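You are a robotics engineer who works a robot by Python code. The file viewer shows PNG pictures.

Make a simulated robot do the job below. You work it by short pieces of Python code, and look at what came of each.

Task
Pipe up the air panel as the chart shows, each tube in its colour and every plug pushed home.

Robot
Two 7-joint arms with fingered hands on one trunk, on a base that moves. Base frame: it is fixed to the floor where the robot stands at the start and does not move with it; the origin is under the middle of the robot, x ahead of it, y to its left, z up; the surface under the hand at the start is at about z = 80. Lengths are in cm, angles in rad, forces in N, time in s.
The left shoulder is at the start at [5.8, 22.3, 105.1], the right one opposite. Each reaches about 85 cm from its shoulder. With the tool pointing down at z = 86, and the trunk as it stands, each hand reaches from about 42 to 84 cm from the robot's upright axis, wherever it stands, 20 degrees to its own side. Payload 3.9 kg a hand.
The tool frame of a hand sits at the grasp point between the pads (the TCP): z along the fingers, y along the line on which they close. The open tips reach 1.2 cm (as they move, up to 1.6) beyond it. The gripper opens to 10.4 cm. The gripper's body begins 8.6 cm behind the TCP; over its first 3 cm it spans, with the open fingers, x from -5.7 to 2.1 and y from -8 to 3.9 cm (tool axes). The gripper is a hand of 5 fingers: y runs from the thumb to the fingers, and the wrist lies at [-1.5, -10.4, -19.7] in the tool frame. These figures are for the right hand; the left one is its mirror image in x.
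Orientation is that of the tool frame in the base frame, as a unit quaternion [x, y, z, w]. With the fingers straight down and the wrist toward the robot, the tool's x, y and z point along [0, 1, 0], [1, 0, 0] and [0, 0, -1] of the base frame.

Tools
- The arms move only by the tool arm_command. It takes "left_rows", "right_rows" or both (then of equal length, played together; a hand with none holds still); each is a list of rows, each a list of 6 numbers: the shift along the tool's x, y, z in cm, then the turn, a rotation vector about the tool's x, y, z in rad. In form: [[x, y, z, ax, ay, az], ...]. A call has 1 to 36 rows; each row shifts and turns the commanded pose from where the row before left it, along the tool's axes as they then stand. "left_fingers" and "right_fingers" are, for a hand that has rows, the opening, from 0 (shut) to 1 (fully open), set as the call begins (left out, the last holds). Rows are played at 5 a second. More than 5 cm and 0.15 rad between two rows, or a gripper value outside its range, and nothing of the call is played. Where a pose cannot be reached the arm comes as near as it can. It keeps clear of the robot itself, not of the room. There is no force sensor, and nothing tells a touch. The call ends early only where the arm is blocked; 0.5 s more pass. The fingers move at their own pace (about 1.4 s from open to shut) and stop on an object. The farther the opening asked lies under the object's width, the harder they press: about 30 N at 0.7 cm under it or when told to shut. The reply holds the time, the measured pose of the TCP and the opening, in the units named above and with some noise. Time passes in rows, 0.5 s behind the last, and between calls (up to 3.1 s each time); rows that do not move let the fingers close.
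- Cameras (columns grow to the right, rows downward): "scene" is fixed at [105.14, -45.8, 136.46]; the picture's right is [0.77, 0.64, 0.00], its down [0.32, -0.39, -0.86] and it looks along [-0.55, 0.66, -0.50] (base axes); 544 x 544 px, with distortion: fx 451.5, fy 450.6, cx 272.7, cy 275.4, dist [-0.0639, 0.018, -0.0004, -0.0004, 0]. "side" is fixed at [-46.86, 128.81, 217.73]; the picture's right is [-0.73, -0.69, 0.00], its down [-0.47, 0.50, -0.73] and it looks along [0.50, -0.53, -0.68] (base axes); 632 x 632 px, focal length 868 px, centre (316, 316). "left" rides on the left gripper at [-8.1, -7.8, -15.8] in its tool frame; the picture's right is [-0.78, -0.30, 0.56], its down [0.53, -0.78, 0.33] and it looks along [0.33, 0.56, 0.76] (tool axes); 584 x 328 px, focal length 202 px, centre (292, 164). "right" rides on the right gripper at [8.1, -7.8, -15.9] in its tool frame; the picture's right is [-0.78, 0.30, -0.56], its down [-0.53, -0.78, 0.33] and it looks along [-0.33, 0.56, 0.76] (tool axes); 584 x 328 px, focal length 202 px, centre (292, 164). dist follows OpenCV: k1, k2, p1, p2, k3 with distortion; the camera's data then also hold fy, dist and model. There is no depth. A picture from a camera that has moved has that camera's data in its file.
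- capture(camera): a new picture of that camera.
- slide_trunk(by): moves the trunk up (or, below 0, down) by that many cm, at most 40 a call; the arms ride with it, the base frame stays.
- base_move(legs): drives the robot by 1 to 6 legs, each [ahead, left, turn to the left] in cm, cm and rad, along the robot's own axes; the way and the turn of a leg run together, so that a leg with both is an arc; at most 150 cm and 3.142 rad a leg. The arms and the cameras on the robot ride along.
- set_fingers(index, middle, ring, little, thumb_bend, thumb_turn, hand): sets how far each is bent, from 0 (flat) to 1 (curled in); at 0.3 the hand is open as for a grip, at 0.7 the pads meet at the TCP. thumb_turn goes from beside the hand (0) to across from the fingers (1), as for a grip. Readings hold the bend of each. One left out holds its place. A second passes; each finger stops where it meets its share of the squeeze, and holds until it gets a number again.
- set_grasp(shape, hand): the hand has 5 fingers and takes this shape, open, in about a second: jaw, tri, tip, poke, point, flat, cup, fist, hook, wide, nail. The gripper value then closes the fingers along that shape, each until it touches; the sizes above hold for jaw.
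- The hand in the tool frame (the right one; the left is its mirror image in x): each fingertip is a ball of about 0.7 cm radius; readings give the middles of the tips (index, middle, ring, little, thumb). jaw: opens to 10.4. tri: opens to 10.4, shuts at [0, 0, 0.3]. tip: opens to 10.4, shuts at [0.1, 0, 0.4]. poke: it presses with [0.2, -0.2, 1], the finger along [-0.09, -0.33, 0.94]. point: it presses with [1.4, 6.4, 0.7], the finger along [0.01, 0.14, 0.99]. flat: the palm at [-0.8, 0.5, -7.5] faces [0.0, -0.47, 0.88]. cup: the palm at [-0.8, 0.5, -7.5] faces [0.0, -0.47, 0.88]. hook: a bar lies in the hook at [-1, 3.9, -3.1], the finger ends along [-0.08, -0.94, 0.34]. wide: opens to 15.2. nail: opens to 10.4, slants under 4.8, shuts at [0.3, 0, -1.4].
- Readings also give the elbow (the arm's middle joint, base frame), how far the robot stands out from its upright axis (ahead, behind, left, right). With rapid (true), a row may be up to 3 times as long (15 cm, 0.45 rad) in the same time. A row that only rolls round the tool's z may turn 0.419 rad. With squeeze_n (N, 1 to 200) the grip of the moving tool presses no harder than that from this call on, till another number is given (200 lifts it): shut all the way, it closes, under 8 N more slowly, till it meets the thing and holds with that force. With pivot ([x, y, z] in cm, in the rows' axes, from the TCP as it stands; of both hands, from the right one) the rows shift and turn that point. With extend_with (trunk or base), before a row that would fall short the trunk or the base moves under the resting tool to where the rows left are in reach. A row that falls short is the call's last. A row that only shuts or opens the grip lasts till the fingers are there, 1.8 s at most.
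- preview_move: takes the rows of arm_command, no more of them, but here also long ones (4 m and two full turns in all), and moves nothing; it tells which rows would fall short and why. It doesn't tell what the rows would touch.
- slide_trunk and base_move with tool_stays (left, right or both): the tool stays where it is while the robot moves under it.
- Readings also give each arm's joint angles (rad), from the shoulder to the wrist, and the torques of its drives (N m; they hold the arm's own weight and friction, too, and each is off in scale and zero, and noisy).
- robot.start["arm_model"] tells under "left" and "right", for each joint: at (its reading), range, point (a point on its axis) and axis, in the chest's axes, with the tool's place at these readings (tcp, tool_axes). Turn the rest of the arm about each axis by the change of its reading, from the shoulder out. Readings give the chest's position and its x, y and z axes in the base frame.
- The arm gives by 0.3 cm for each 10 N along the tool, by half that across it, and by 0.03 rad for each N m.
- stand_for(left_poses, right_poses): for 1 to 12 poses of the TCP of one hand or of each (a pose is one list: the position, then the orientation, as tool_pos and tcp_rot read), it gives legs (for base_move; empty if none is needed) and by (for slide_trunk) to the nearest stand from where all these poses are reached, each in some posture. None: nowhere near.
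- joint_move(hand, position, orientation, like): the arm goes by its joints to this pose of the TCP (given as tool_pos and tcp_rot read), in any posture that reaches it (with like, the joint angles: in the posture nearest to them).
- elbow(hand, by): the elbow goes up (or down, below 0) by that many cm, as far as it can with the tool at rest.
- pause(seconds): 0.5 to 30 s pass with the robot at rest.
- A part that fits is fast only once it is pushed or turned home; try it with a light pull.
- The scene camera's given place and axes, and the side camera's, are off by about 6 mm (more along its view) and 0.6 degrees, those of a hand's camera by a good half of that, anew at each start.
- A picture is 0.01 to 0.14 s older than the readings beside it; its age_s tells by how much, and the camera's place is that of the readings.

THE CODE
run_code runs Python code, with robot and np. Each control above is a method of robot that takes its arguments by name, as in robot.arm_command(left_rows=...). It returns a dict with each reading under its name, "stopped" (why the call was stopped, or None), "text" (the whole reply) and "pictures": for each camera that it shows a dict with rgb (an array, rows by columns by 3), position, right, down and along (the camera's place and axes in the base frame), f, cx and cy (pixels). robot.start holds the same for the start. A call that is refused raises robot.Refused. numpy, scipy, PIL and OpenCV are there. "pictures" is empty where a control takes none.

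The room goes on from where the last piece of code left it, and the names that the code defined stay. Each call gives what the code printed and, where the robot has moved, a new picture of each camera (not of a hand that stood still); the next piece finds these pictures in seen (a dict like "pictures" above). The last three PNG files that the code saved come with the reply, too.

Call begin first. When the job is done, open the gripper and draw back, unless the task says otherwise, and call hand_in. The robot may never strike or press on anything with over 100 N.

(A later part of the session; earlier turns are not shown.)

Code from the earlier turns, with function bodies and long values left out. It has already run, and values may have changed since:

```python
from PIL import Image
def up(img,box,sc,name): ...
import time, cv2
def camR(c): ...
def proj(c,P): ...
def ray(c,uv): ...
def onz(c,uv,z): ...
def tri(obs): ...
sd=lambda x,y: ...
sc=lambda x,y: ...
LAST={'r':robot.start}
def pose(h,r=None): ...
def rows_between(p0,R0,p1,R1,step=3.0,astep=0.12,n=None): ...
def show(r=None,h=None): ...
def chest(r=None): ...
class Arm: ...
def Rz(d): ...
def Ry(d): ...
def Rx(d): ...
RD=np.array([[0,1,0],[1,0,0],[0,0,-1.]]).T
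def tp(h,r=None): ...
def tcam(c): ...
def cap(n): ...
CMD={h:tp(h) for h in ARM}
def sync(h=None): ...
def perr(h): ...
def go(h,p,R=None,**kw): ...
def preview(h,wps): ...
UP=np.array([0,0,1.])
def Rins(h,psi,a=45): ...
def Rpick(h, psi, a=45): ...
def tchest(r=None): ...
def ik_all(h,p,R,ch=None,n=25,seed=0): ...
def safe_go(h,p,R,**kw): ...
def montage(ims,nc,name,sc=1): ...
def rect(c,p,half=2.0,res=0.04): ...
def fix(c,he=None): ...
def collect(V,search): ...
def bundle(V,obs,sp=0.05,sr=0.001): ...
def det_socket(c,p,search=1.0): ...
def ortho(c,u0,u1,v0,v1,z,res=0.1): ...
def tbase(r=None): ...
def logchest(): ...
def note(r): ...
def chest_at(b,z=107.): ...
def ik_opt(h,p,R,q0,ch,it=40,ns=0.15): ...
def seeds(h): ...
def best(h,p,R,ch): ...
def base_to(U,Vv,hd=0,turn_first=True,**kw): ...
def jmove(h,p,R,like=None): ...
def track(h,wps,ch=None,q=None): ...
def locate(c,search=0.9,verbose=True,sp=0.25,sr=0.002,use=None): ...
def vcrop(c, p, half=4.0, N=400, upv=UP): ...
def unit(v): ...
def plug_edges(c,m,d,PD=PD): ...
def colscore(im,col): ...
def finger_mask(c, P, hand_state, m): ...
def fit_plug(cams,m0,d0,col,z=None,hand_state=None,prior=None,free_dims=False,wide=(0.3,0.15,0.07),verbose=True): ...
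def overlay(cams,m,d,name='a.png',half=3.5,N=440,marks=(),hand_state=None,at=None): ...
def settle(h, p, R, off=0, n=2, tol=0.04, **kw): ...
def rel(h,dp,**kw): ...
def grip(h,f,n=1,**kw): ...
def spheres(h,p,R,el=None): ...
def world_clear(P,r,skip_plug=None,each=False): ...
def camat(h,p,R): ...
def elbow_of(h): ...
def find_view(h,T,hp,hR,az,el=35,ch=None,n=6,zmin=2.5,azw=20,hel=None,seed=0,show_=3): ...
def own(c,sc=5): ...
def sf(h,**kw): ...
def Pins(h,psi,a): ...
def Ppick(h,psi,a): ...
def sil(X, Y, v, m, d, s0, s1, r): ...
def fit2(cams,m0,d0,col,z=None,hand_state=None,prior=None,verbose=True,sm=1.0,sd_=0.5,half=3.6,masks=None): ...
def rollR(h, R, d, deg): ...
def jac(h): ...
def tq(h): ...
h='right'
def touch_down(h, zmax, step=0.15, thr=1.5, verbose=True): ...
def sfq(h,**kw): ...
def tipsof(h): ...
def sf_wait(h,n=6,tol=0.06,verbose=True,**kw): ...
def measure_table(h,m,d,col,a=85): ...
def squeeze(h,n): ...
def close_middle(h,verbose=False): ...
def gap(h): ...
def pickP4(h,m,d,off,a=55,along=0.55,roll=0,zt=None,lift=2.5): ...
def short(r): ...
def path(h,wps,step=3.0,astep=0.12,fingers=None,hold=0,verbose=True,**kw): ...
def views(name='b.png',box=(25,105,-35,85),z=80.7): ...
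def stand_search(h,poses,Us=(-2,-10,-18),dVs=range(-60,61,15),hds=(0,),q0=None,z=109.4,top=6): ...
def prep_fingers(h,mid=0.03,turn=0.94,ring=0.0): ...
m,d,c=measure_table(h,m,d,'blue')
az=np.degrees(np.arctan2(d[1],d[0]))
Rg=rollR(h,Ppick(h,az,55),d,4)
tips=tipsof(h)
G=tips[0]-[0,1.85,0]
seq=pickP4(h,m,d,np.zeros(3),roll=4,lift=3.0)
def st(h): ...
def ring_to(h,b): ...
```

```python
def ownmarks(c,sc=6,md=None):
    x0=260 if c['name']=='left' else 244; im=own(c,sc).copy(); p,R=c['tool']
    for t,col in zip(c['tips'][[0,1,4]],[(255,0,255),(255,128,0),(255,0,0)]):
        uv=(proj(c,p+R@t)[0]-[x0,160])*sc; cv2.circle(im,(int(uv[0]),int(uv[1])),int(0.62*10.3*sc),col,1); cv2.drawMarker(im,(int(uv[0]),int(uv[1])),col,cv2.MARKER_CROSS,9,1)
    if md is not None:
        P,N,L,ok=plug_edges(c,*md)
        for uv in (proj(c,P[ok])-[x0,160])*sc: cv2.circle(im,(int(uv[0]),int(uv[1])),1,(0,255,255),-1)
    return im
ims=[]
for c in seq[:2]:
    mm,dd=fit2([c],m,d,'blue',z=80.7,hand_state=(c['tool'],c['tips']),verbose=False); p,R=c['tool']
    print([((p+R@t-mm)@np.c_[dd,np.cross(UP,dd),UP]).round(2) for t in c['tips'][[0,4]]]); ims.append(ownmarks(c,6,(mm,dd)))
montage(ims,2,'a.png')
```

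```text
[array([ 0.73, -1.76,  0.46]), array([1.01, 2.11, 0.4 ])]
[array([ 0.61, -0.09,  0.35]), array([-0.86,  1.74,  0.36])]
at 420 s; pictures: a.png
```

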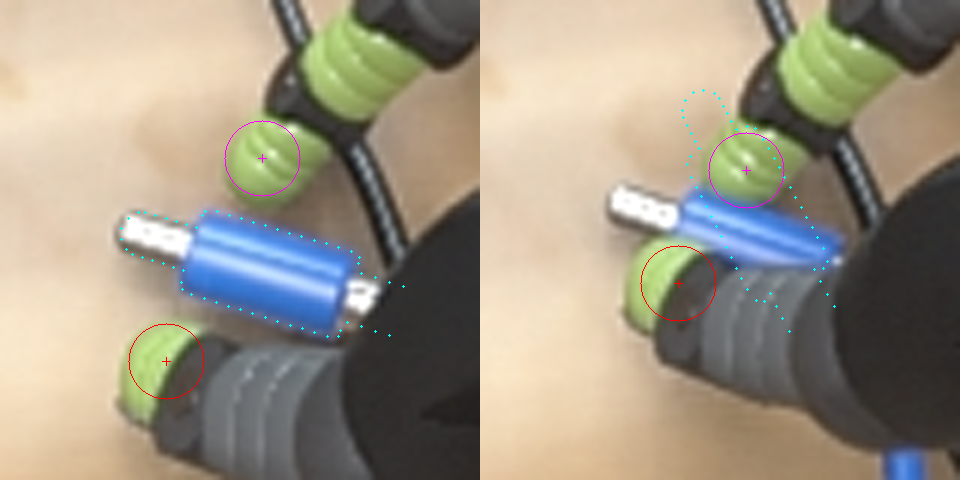

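```python
def prep_fingers(h,mid=0.03,turn=0.965,ring=0.95):
    for i in range(10):
        b=sfq(h,index=0.655,thumb_bend=0.57,thumb_turn=turn,middle=mid,ring=ring)[h+'_bend']
        if b[1]<mid+0.04 and abs(b[2]-ring)<0.04: break
    sfq(h,index=0.655,thumb_bend=0.57,thumb_turn=turn); sfq(h,index=0.655)
def relpos(h,m,d,col,z=80.7):
    c=fix(cap(h)); mm,dd=fit2([c],m,d,col,z=z,hand_state=(c['tool'],c['tips']),verbose=False,sd_=0.1); p,R=c['tool']
    B=np.c_[dd,np.cross(UP,dd),UP]; sg=-1 if h=='right' else 1
    e=[(p+R@t-mm)@B*[1,sg,1] for t in c['tips'][[0,4]]]
    return c,mm,dd,e,B*[1,sg,1]
def pickP4(h,m,d,col,a=55,along=0.7,roll=1,z=80.7,lift=2.5,side=1.85):
    az=np.degrees(np.arctan2(d[1],d[0])); Rg=rollR(h,Ppick(h,az,a),d,roll); tips=tipsof(h); G=tips[0]-[0,side,0]
    tgt=np.array(m)+np.array(d)*along-Rg@G; seq=[]
    if not go(h,tgt+[0,0,3],Rg,squeeze_n=10,verbose=False): return None
    e=tgt+[0,0,3]-tp(h)[0]; go(h,CMD[h][0]+e+[0,0,-1.9],Rg@tp(h)[1].T@CMD[h][1],verbose=False)
    for k in range(3):
        c,mm,dd,e,B=relpos(h,m,d,col,z); err=np.array([along-e[0][0],side-e[0][1],0])
        if np.abs(err).max()>1.2: print('bad fit',e); return [c]
        if np.abs(err).max()<0.12 and k: break
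        rel(h,B@err*(1 if k==0 else 0.8)+[0,0,-0.15 if e[0][2]>0.8 else 0],verbose=False)
    ok=touch_down(h,1.3,step=0.1,thr=2.5,verbose=False); c,mm,dd,e,B=relpos(h,m,d,col,z); print('touch',ok,'index',e[0],'thumb',e[1]); seq.append(c)
    if e[0][2]>0.5 or abs(e[0][0]-along)>0.35: print('not closing'); return seq
    sfq(h,thumb_bend=0.66); sfq(h,thumb_bend=0.8,index=0.8); sfq(h,thumb_bend=0.8,index=0.8); st(h); seq.append(fix(cap(h)))
    rel(h,[0,0,lift],step=0.8,verbose=False); seq.append(fix(cap(h)))
    if gap(h)<1.9: print('lost'); return seq
    for i in range(6):
        sfq(h,middle=0.8)
        if tipsof(h)[1][1]<4.2: break
    sfq(h,thumb_turn=1.0); st(h); seq.append(fix(cap(h))); close_middle(h); st(h); seq.append(fix(cap(h)))
    return seq
prep_fingers(h); st(h)
m,d,c=measure_table(h,m,d,'blue')
seq=pickP4(h,m,d,'blue')
montage([ownmarks(c,5) for c in seq],3,'a.png')
```

```text
t 432.1 w 2.48 I [0.58 1.34 0.36] M [-1.05 10.09 -1.54] R [-2.32 -1.53 -5.41] T [ 0.48 -2.71  0.25]
plug m [ 58.46 -14.35  80.7 ] d [0.219, 0.976, 0.0] az 77.4 rms 0.199
NOTE: right hand out of reach, approached as far as the arm can row 1 (row 1: the arm is stretched; short by 0.5 cm and 0.0 rad)
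fell short at [ 58.75 -14.26  81.85]
right at [ 58.85 -13.72  80.76] err [-0.12  0.56  0.26] [0.12 0.16 0.23] w 2.5 q [ 1.34  0.74 -0.83  0.2   1.88 -1.05 -0.48]
touch True index [1.35 1.49 0.12] thumb [ 1.08 -2.49  0.18]
not closing
at 445 s; pictures: scene, right, side, a.png
```

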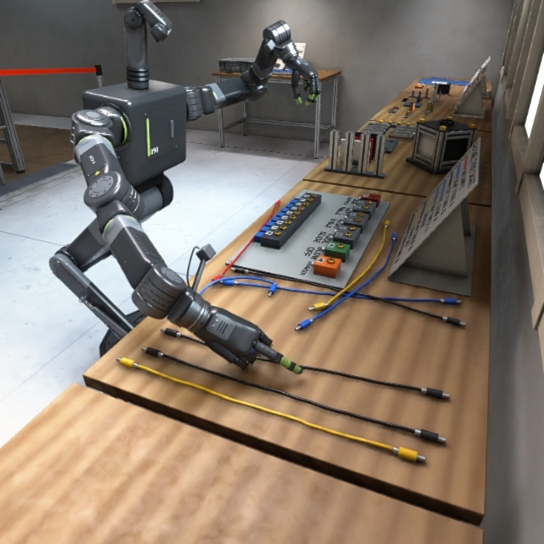

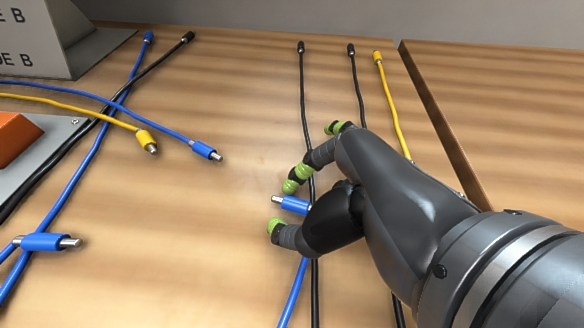

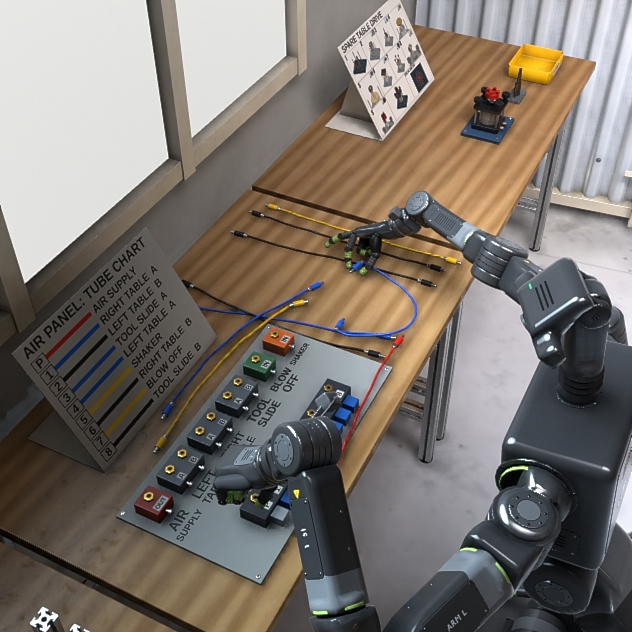

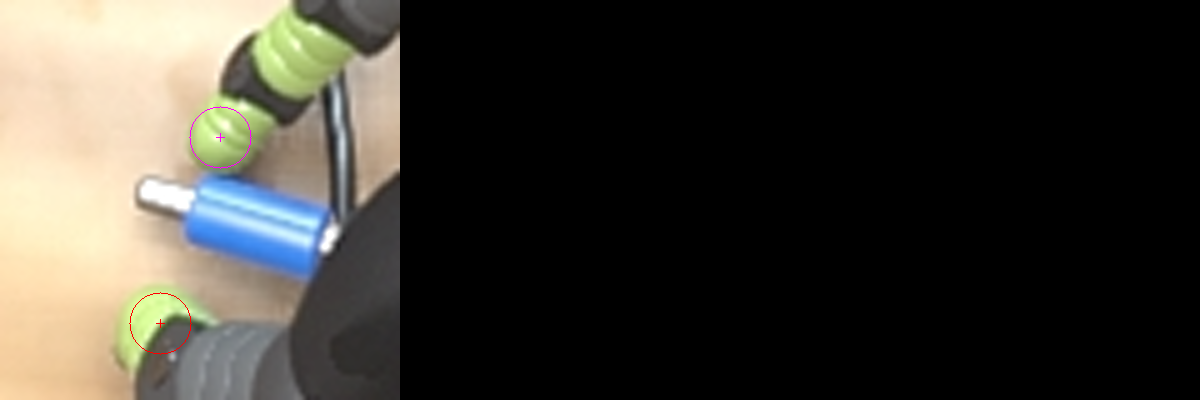

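```python
sync(h); rel(h,[0,1,8]); base_to(-6,22)
m,d,c=measure_table(h,m,d,'blue')
seq=pickP4(h,m,d,'blue')
montage([ownmarks(c,5) for c in seq],3,'a.png')
```

```text
right at [ 58.84 -12.97  88.71] err [-0.01 -0.25 -0.05] [ 0.14 -0.17 -0.12] w 2.6 q [ 1.34  0.91 -0.86  0.6   1.79 -1.07 -0.15]
base [-6.12 21.9 ] -0.6
plug m [ 58.59 -14.29  80.7 ] d [0.225, 0.974, 0.0] az 77.0 rms 0.228
touch True index [0.54 1.78 0.11] thumb [ 0.47 -2.39  0.16]
t 461.2 w 0.96 I [ 0.8   0.26 -0.1 ] M [-1.05 10.09 -1.54] R [-2.32 -1.53 -5.41] T [ 0.5  -2.08  0.35]
t 467.9 w 0.78 I [ 0.61 -0.35 -0.37] M [-1.01 -0.3  -0.78] R [-2.32 -1.53 -5.41] T [-0.22 -2.37  0.15]
t 469.7 w 0.78 I [ 0.61 -0.35 -0.37] M [-1.   -1.05 -1.66] R [-2.32 -1.53 -5.41] T [-0.22 -2.37  0.15]
at 470 s; pictures: scene, right, left, side, a.png
```

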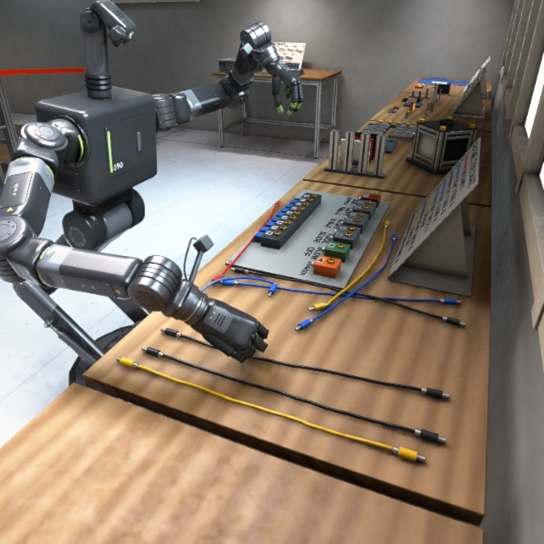

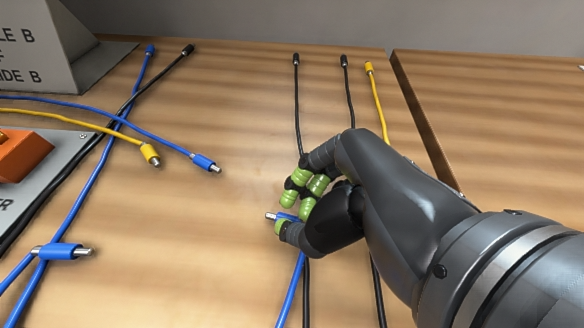

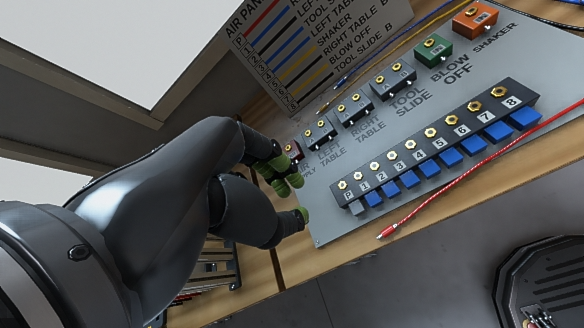

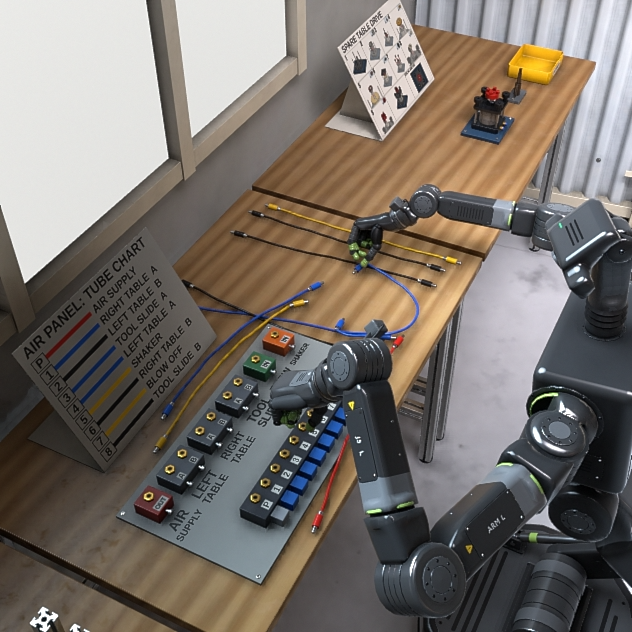

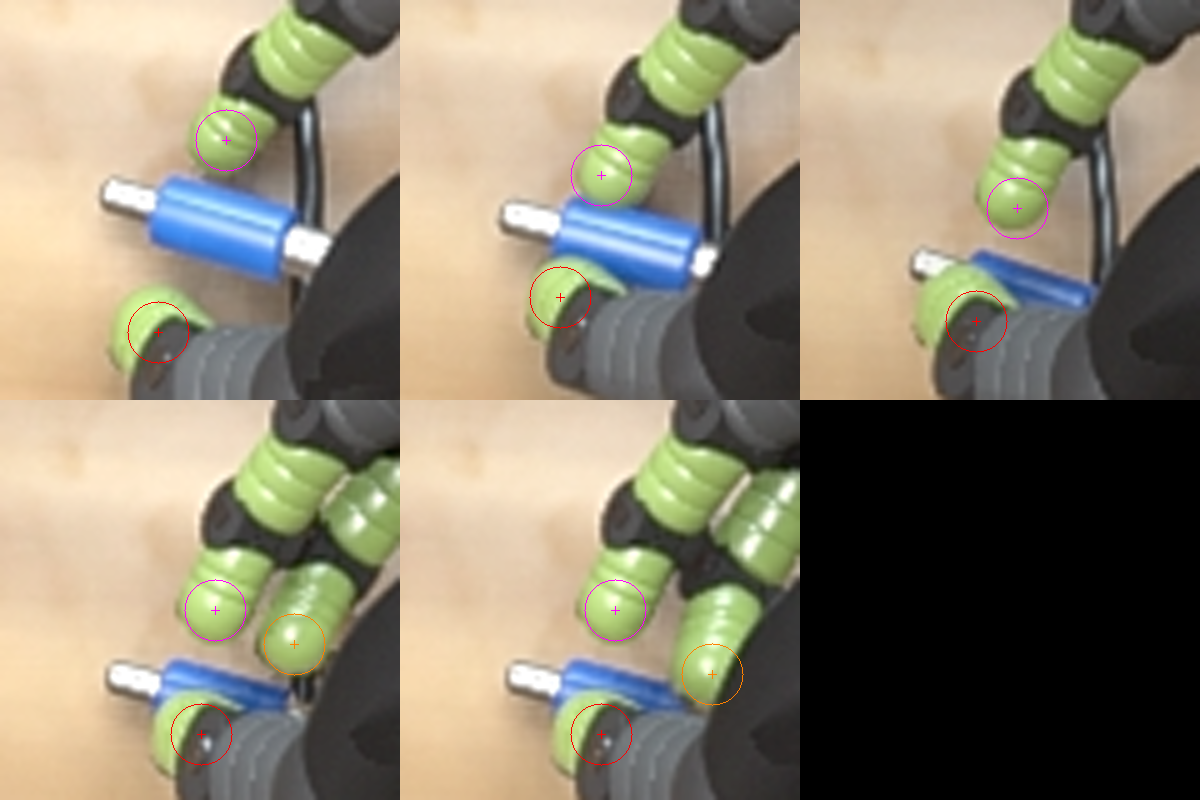

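```python
rel(h,[0,0,8],verbose=False); note(robot.set_grasp(shape='tip',hand=h)); grip(h,0.2,6,squeeze_n=10)
base_to(-6,34)
Rb=Ppick(h,-10,90); W=[([46,-13,92],Ppick(h,20,90)),([45,-13,88],Rb),([50,-13.3,81],Rb),([50,-10,95],RD)]
track(h,W); path(h,W[:2],hold=1)
c=locate(cap(h)); Image.fromarray(ortho(c,38,66,-24,-2,80.3,res=0.03)).save('a.png')
```

```text
right width 1.92 tips [-0.05, 1.79, 0.41] [-0.05, -1.81, 0.36] err [ 0.04 -0.09 -0.04]
base [-5.84 33.56] -0.3
   [ 46. -13.  92.] margin 0.37 min 0.37 [ 1.96  1.1  -1.86  1.66  1.05 -1.64  1.75] elbow [ 14.02 -17.37 113.13]
   [ 45. -13.  88.] margin 0.26 min 0.26 [ 1.98  0.93 -2.06  1.49  1.26 -1.74  2.24] elbow [ 18.25 -14.35 114.31]
   [ 50.  -13.3  81. ] margin 0.38 min 0.38 [ 1.72  0.79 -1.94  1.18  1.18 -1.62  2.17] elbow [ 22.48 -10.95 109.39]
   [ 50. -10.  95.] margin 0.88 min 0.45 [ 1.7   1.23 -1.41  1.57  1.36 -1.13  0.36] elbow [ 10.71 -19.23 109.61]
right at [ 44.88 -12.94  88.  ] err [-0.12  0.06  0.  ] [-0.11  0.03  0.15] w 1.92 q [ 1.48  0.98 -1.31  1.5   0.89 -2.01  2.08]
right locate n 0 rms 0 true-read at tcp [0. 0. 0.] rot [0. 0. 0.]
at 480 s; pictures: scene, right, left, side, a.png
```

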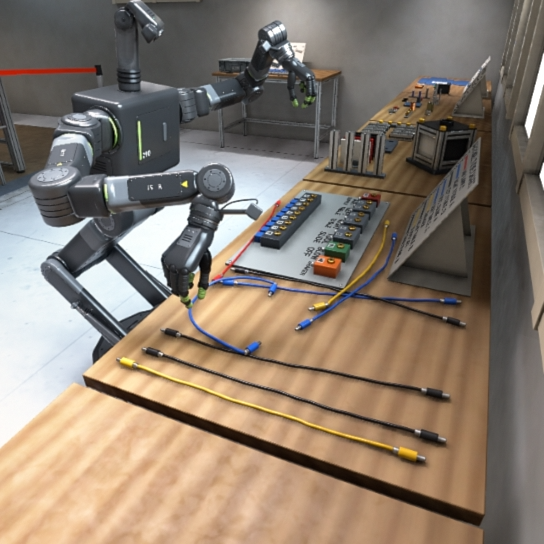

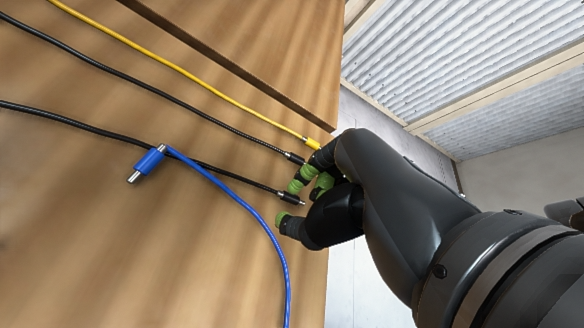

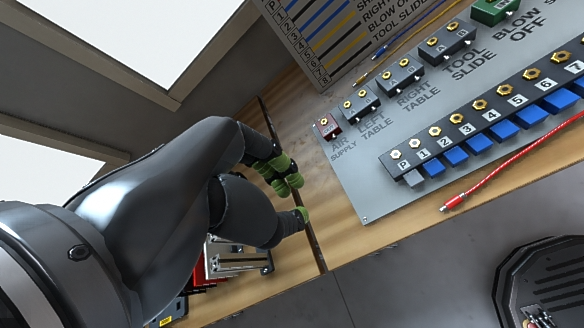

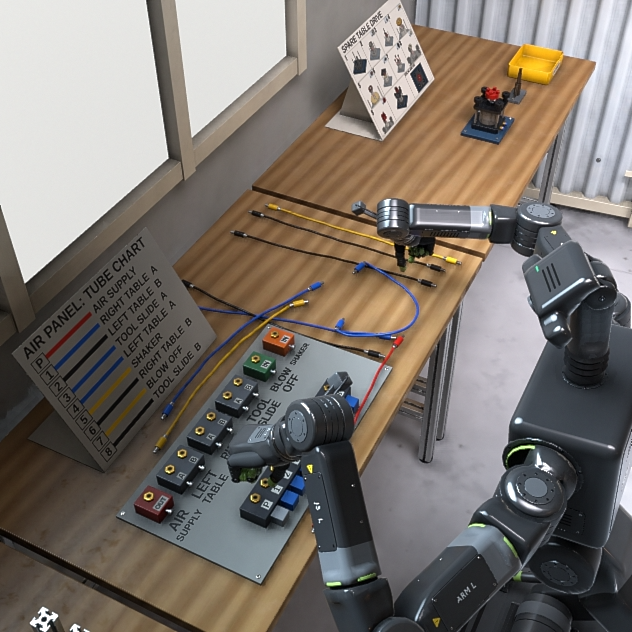

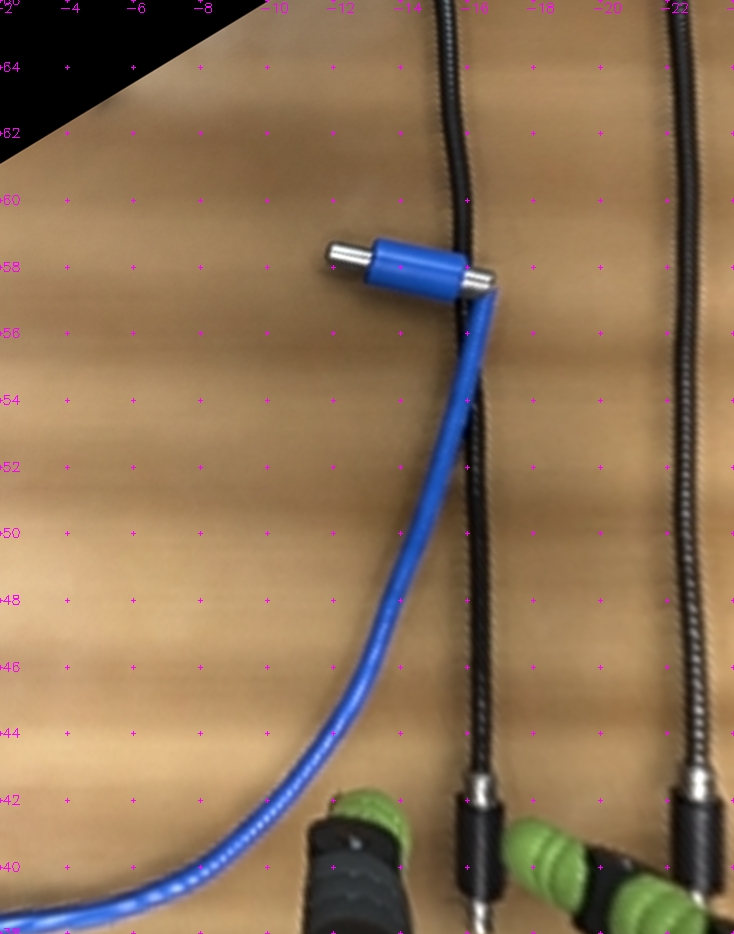

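```python
def pinch_tube(h,p,az,opening=0.14,sq=8,ztab=80.0,lift=4,a=90):
    Rb=Ppick(h,az,a); tgt=np.array([p[0],p[1],ztab+0.85])-Rb@[0,0,0.35]
    if not go(h,tgt+[0,0,3],Rb,fingers=opening,squeeze_n=sq,hold=2,verbose=False): return False
    e=tgt+[0,0,3]-tp(h)[0]; go(h,CMD[h][0]+e+[0,0,-2.3],Rb@tp(h)[1].T@CMD[h][1],verbose=False)
    ok=touch_down(h,1.2,step=0.1,thr=1.5,verbose=False); print('touch',ok,tp(h)[0]-tgt); seq=[fix(cap(h))]
    grip(h,0.0,4); seq.append(fix(cap(h)))
    rel(h,[0,0,lift],step=0.8,verbose=False); st(h); seq.append(fix(cap(h)))
    montage([ownmarks(c,5) for c in seq],3,'a.png')
pinch_tube(h,[48,-13.7],-20)
```

```text
touch True [0.15 0.11 0.02]
right width 0.0 tips [0.2, 0.7, 0.48] [0.05, -0.51, 0.44] err [0.04 0.12 0.16]
t 488.4 w 0.0 I [0.17 0.   0.34] M [-0.89 -0.37 -4.85] R [-2.49 -0.68 -5.69] T [-0.7  -0.36  0.28]
at 489 s; pictures: scene, right, side, a.png
```

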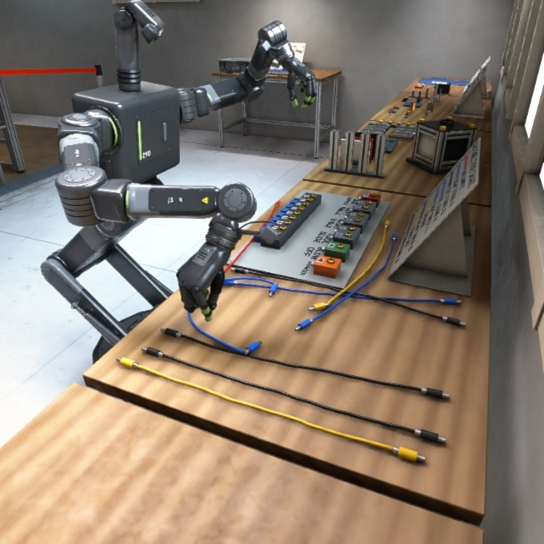

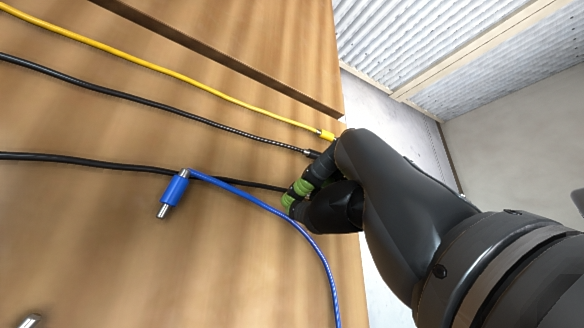

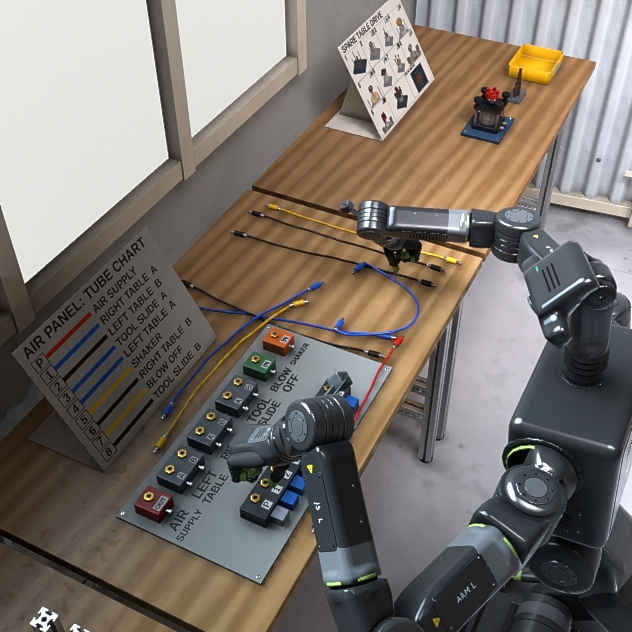

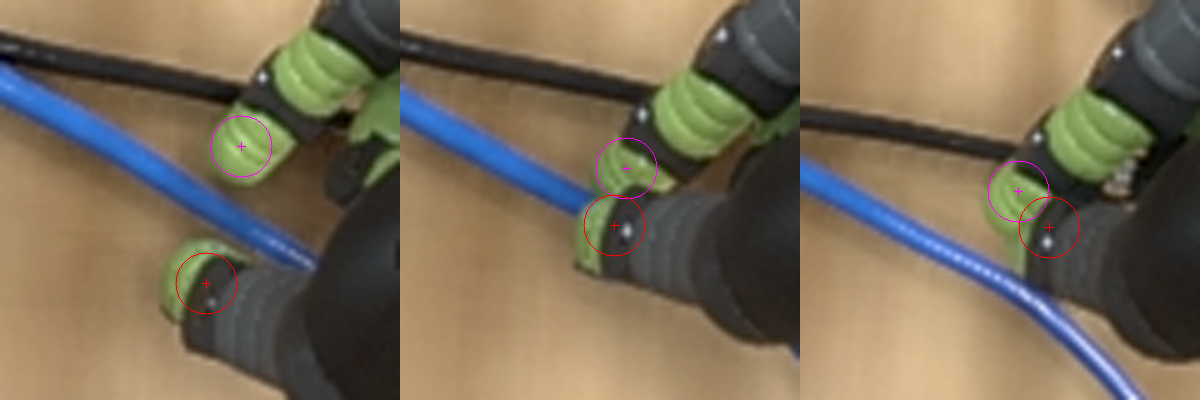

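```python
rel(h,[0,0,3],verbose=False); note(robot.set_grasp(shape='nail',hand=h)); grip(h,0.16,8,squeeze_n=5); st(h)
def nail_pick(h,p,az,ztab=80.0,lift=4,sq=5,thr=2.0):
    Rb=Ppick(h,az,90); t=tipsof(h); G=(t[0]+t[4])/2; tgt=np.array([p[0],p[1],ztab+0.6])-Rb@G
    if not go(h,tgt+[0,0,3],Rb,verbose=False): return False
    e=tgt+[0,0,3]-tp(h)[0]; go(h,CMD[h][0]+e+[0,0,-2.0],Rb@tp(h)[1].T@CMD[h][1],verbose=False)
    ok=touch_down(h,1.5,step=0.12,thr=thr,verbose=False); print('touch',ok,tp(h)[0]-tgt); seq=[fix(cap(h))]
    grip(h,0.0,1,squeeze_n=sq); st(h); seq.append(fix(cap(h)))
    rel(h,[0,0,lift],step=0.8,verbose=False); st(h); seq.append(fix(cap(h)))
    montage([ownmarks(c,5) for c in seq],3,'a.png')
nail_pick(h,[45,-12.55],-30)
```

```text
right width 1.75 tips [0.28, 1.63, -1.36] [0.24, -1.68, -1.58] err [ 0.02 -0.03 -0.13]
t 495.9 w 1.75 I [ 0.28  1.63 -1.36] M [-0.84 -0.47 -4.71] R [-2.49 -0.72 -5.54] T [ 0.24 -1.68 -1.58]
touch True [-0.01  0.02  0.14]
right width 0.0 tips [0.36, 0.61, -1.31] [0.29, -1.02, -1.38] err [ 0.   -0.07  0.05]
t 504.7 w 0.0 I [ 0.36  0.61 -1.31] M [-0.84 -0.47 -4.71] R [-2.49 -0.72 -5.54] T [ 0.29 -1.02 -1.38]
t 506.3 w 0.0 I [ 0.36  0.61 -1.31] M [-0.9  -0.27 -5.65] R [-2.46 -0.52 -6.4 ] T [ 0.26 -0.96 -1.46]
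at 507 s; pictures: scene, right, side, a.png
```

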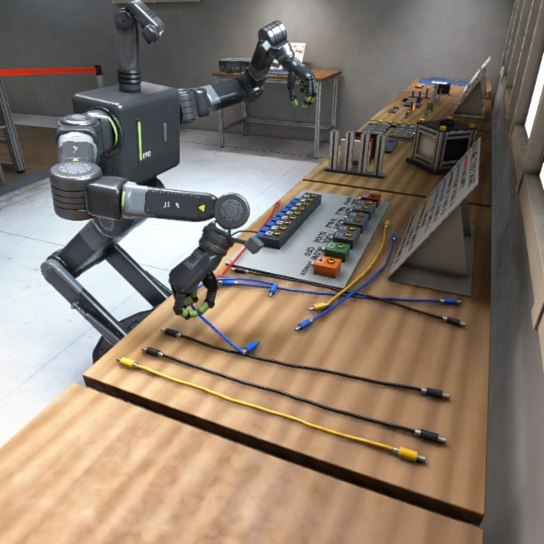

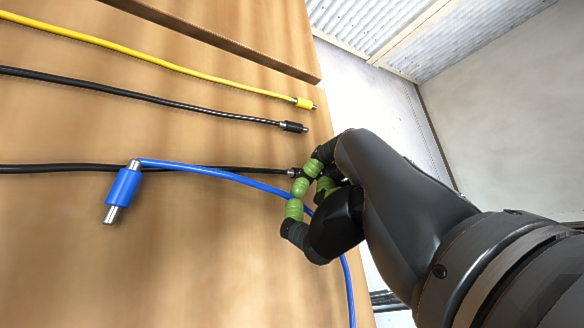

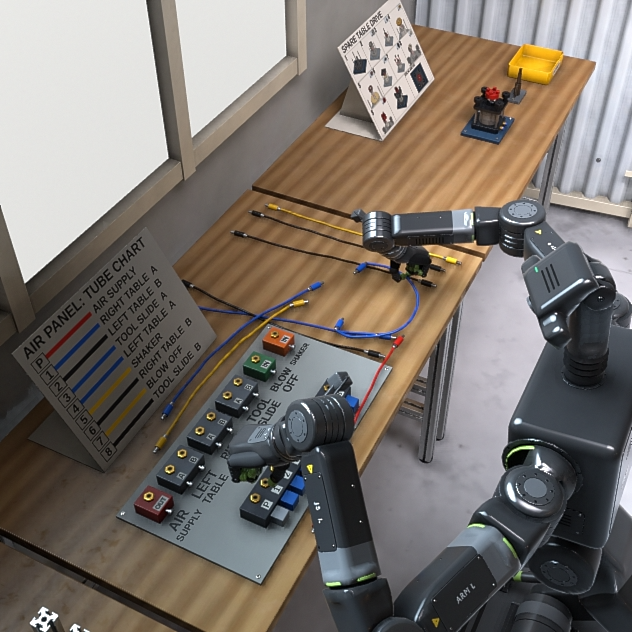

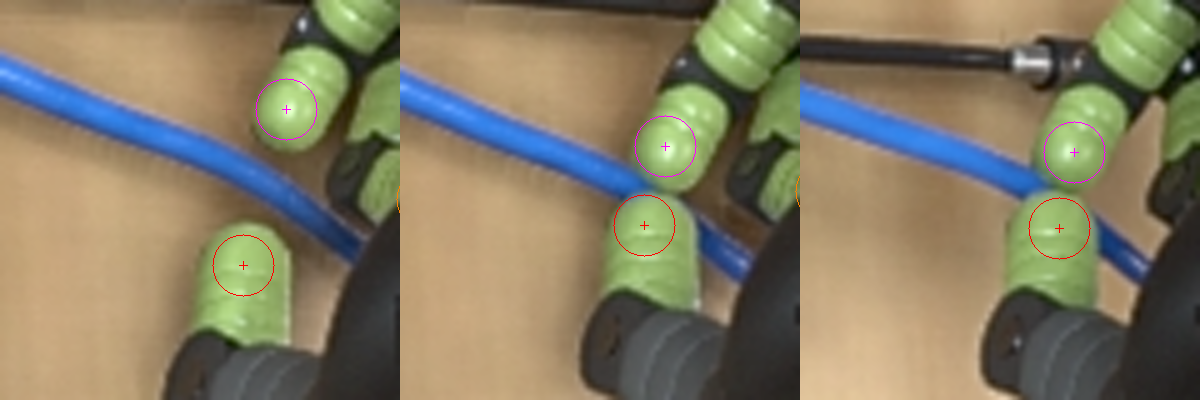

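```python
rel(h,[2,0,10],step=1.0,hold=2); st(h)
cr=fix(cap(h)); cs=fix(cap('scene')); up(cs['rgb'],(150,220,350,380),5,'a.png')
```

```text
right at [ 46.73 -12.4   93.15] err [-0.02  0.1  -0.16] [0.   0.   0.12] w 0.0 q [ 1.96  0.8  -1.94  1.19  1.37 -1.97  2.37]
t 509.4 w 0.0 I [ 0.36  0.61 -1.31] M [-0.9  -0.27 -5.65] R [-2.46 -0.52 -6.4 ] T [ 0.26 -0.96 -1.46]
at 510 s; pictures: scene, right, side, a.png
```

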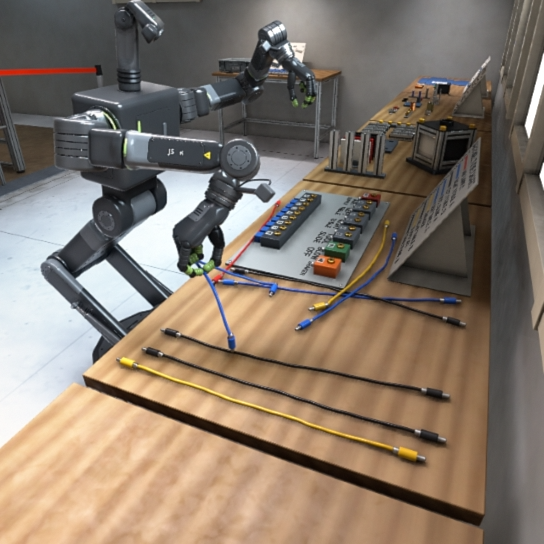

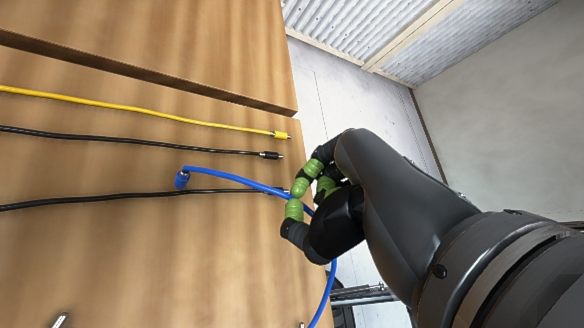

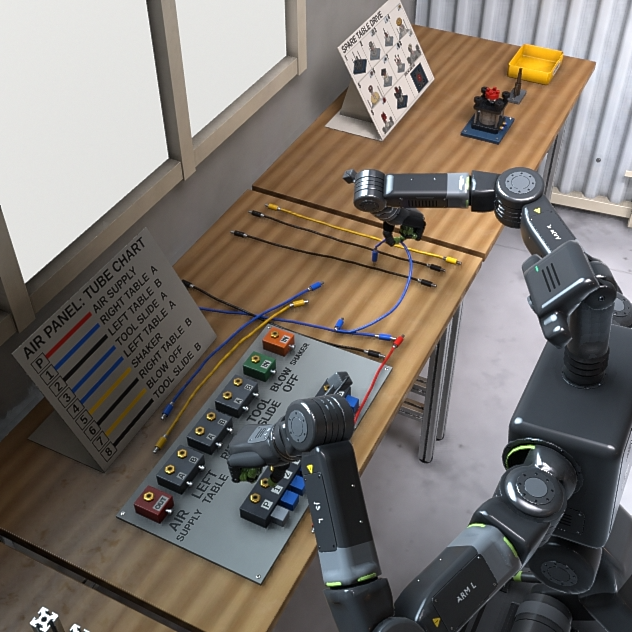

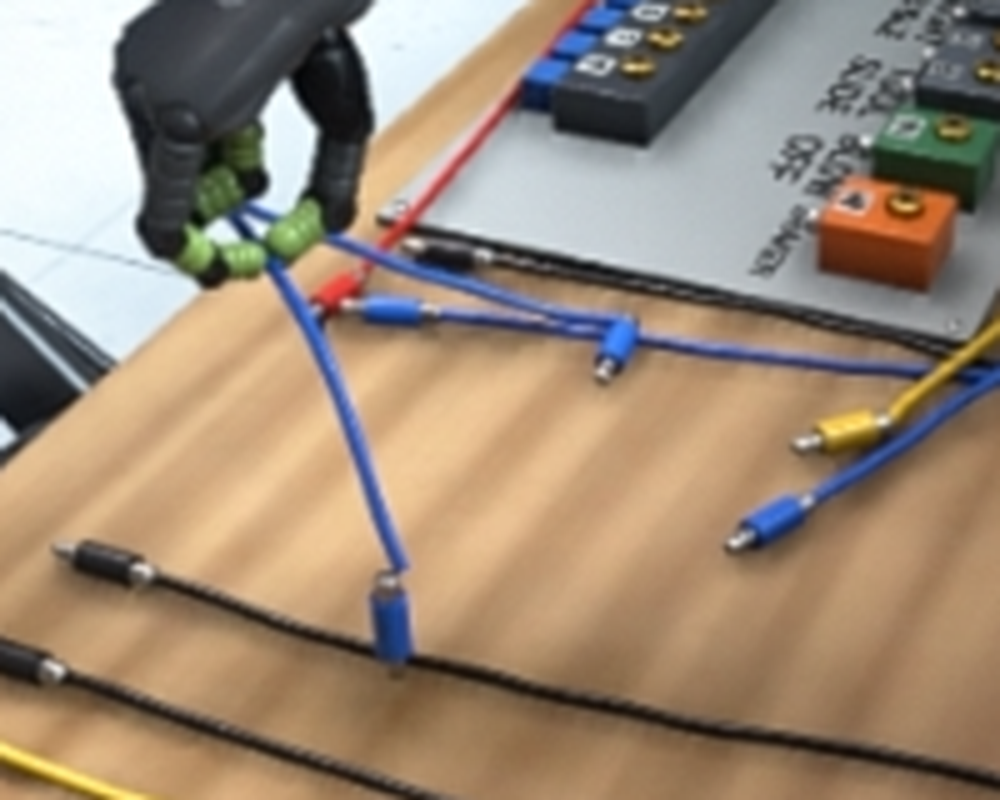

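```python
W=[([50,-10,101],Ppick(h,0,90)),([50,-12,103],Ppick(h,80,90))]
track(h,W); path(h,W,step=1.0,astep=0.07,hold=2); st(h)
cr=fix(cap(h)); cs=fix(cap('scene')); up(cs['rgb'],(150,150,380,380),4,'a.png')
```

```text
[ 50. -10. 101.] margin 0.22 min 0.22 [ 2.22  0.76 -2.12  1.3   1.38 -1.79  1.94] elbow [ 20.15 -10.25 121.15]
   [ 50. -12. 103.] margin 0.68 min 0.31 [ 1.93  1.19 -1.47  1.5   1.34 -1.33  0.47] elbow [ 11.69 -18.57 112.77]
right at [ 49.93 -12.15 102.88] err [-0.07 -0.15 -0.12] [-0.1  -0.06  0.26] w 0.0 q [ 2.17  1.19 -1.82  1.49  1.44 -1.21  0.48]
t 518.6 w 0.0 I [ 0.36  0.61 -1.31] M [-0.9  -0.27 -5.65] R [-2.46 -0.52 -6.4 ] T [ 0.26 -0.96 -1.46]
at 519 s; pictures: scene, right, side, a.png
```

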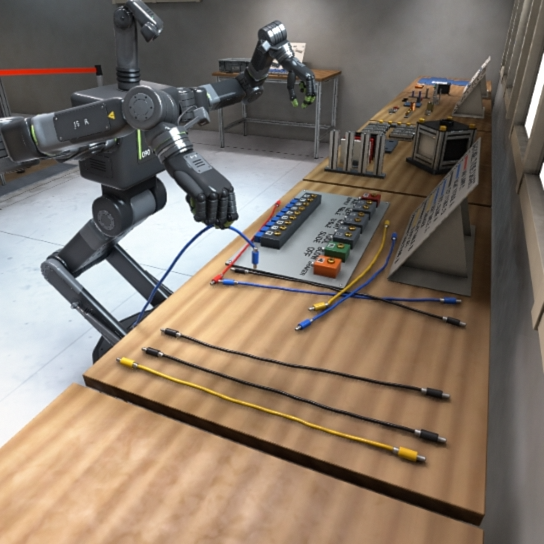

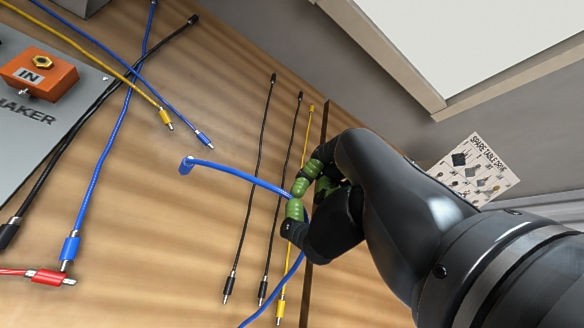

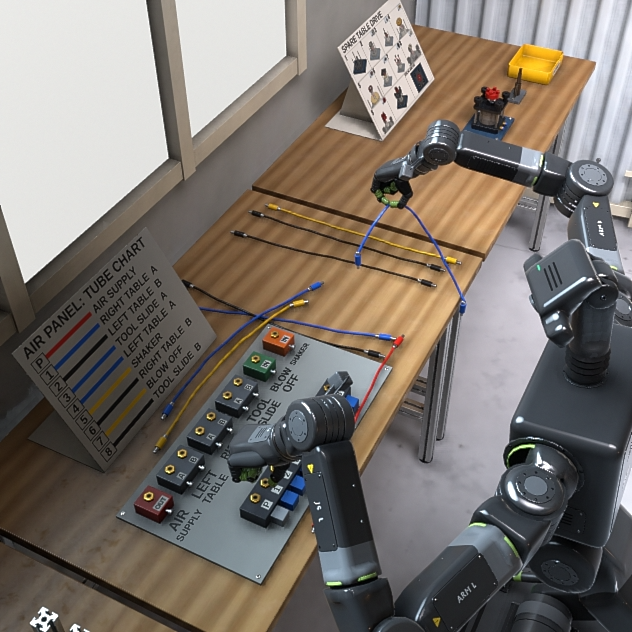

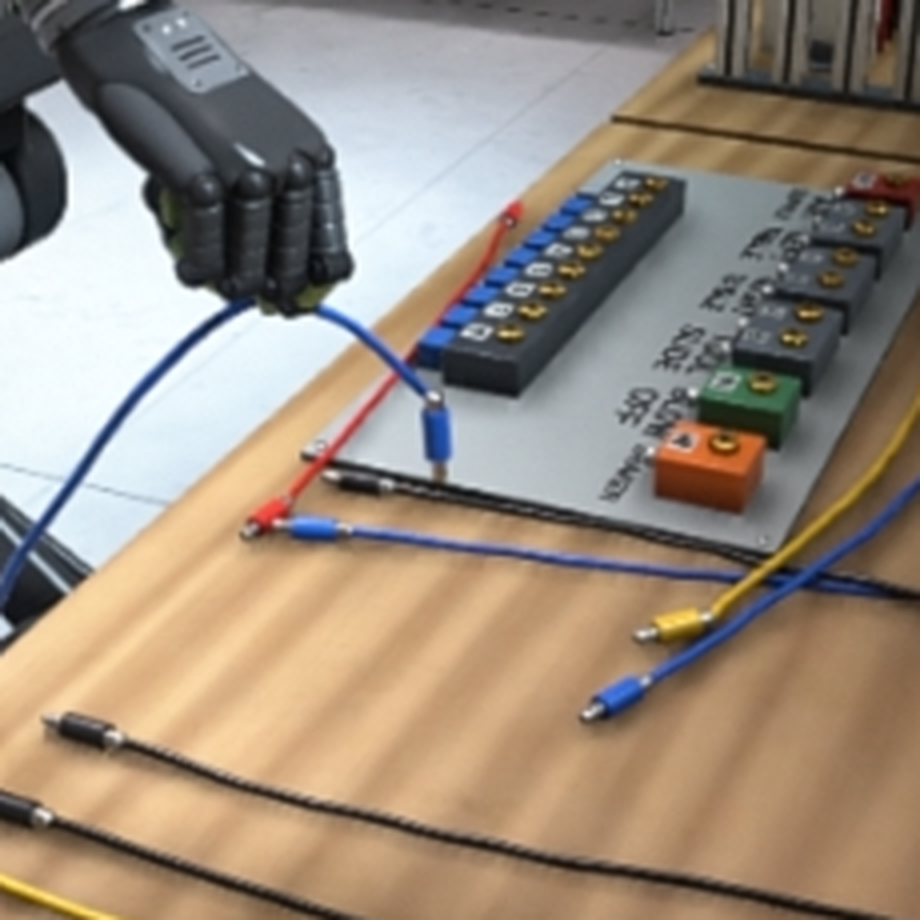

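```python
W=[([49,-12,112],Ppick(h,80,90)),([62,-6,112],Ppick(h,95,90))]
track(h,W); path(h,W,step=1.0,astep=0.07,hold=4); st(h)
cr=fix(cap(h)); cs=fix(cap('scene')); cd=fix(cap('side')); up(cs['rgb'],(170,110,400,380),4,'a.png'); up(cd['rgb'],(280,130,480,330),4,'b.png')
```

```text
[ 49. -12. 112.] margin 0.53 min 0.53 [ 2.15  1.11 -1.52  1.36  1.42 -1.48  0.4 ] elbow [ 12.55 -17.2  117.03]
   [ 62.  -6. 112.] margin 0.58 min 0.58 [ 2.04  0.61 -1.45  0.61  1.53 -1.35 -0.09] elbow [ 24.11  -6.07 119.49]
right at [ 61.95  -6.   111.93] err [-0.05 -0.   -0.07] [-0.09 -0.07  0.12] w 0.0 q [ 2.13  0.62 -1.72  0.62  1.75 -1.29 -0.1 ]
t 528.3 w 0.0 I [ 0.36  0.61 -1.31] M [-0.9  -0.27 -5.65] R [-2.46 -0.52 -6.4 ] T [ 0.26 -0.96 -1.46]
at 529 s; pictures: scene, right, side, a.png, b.png
```

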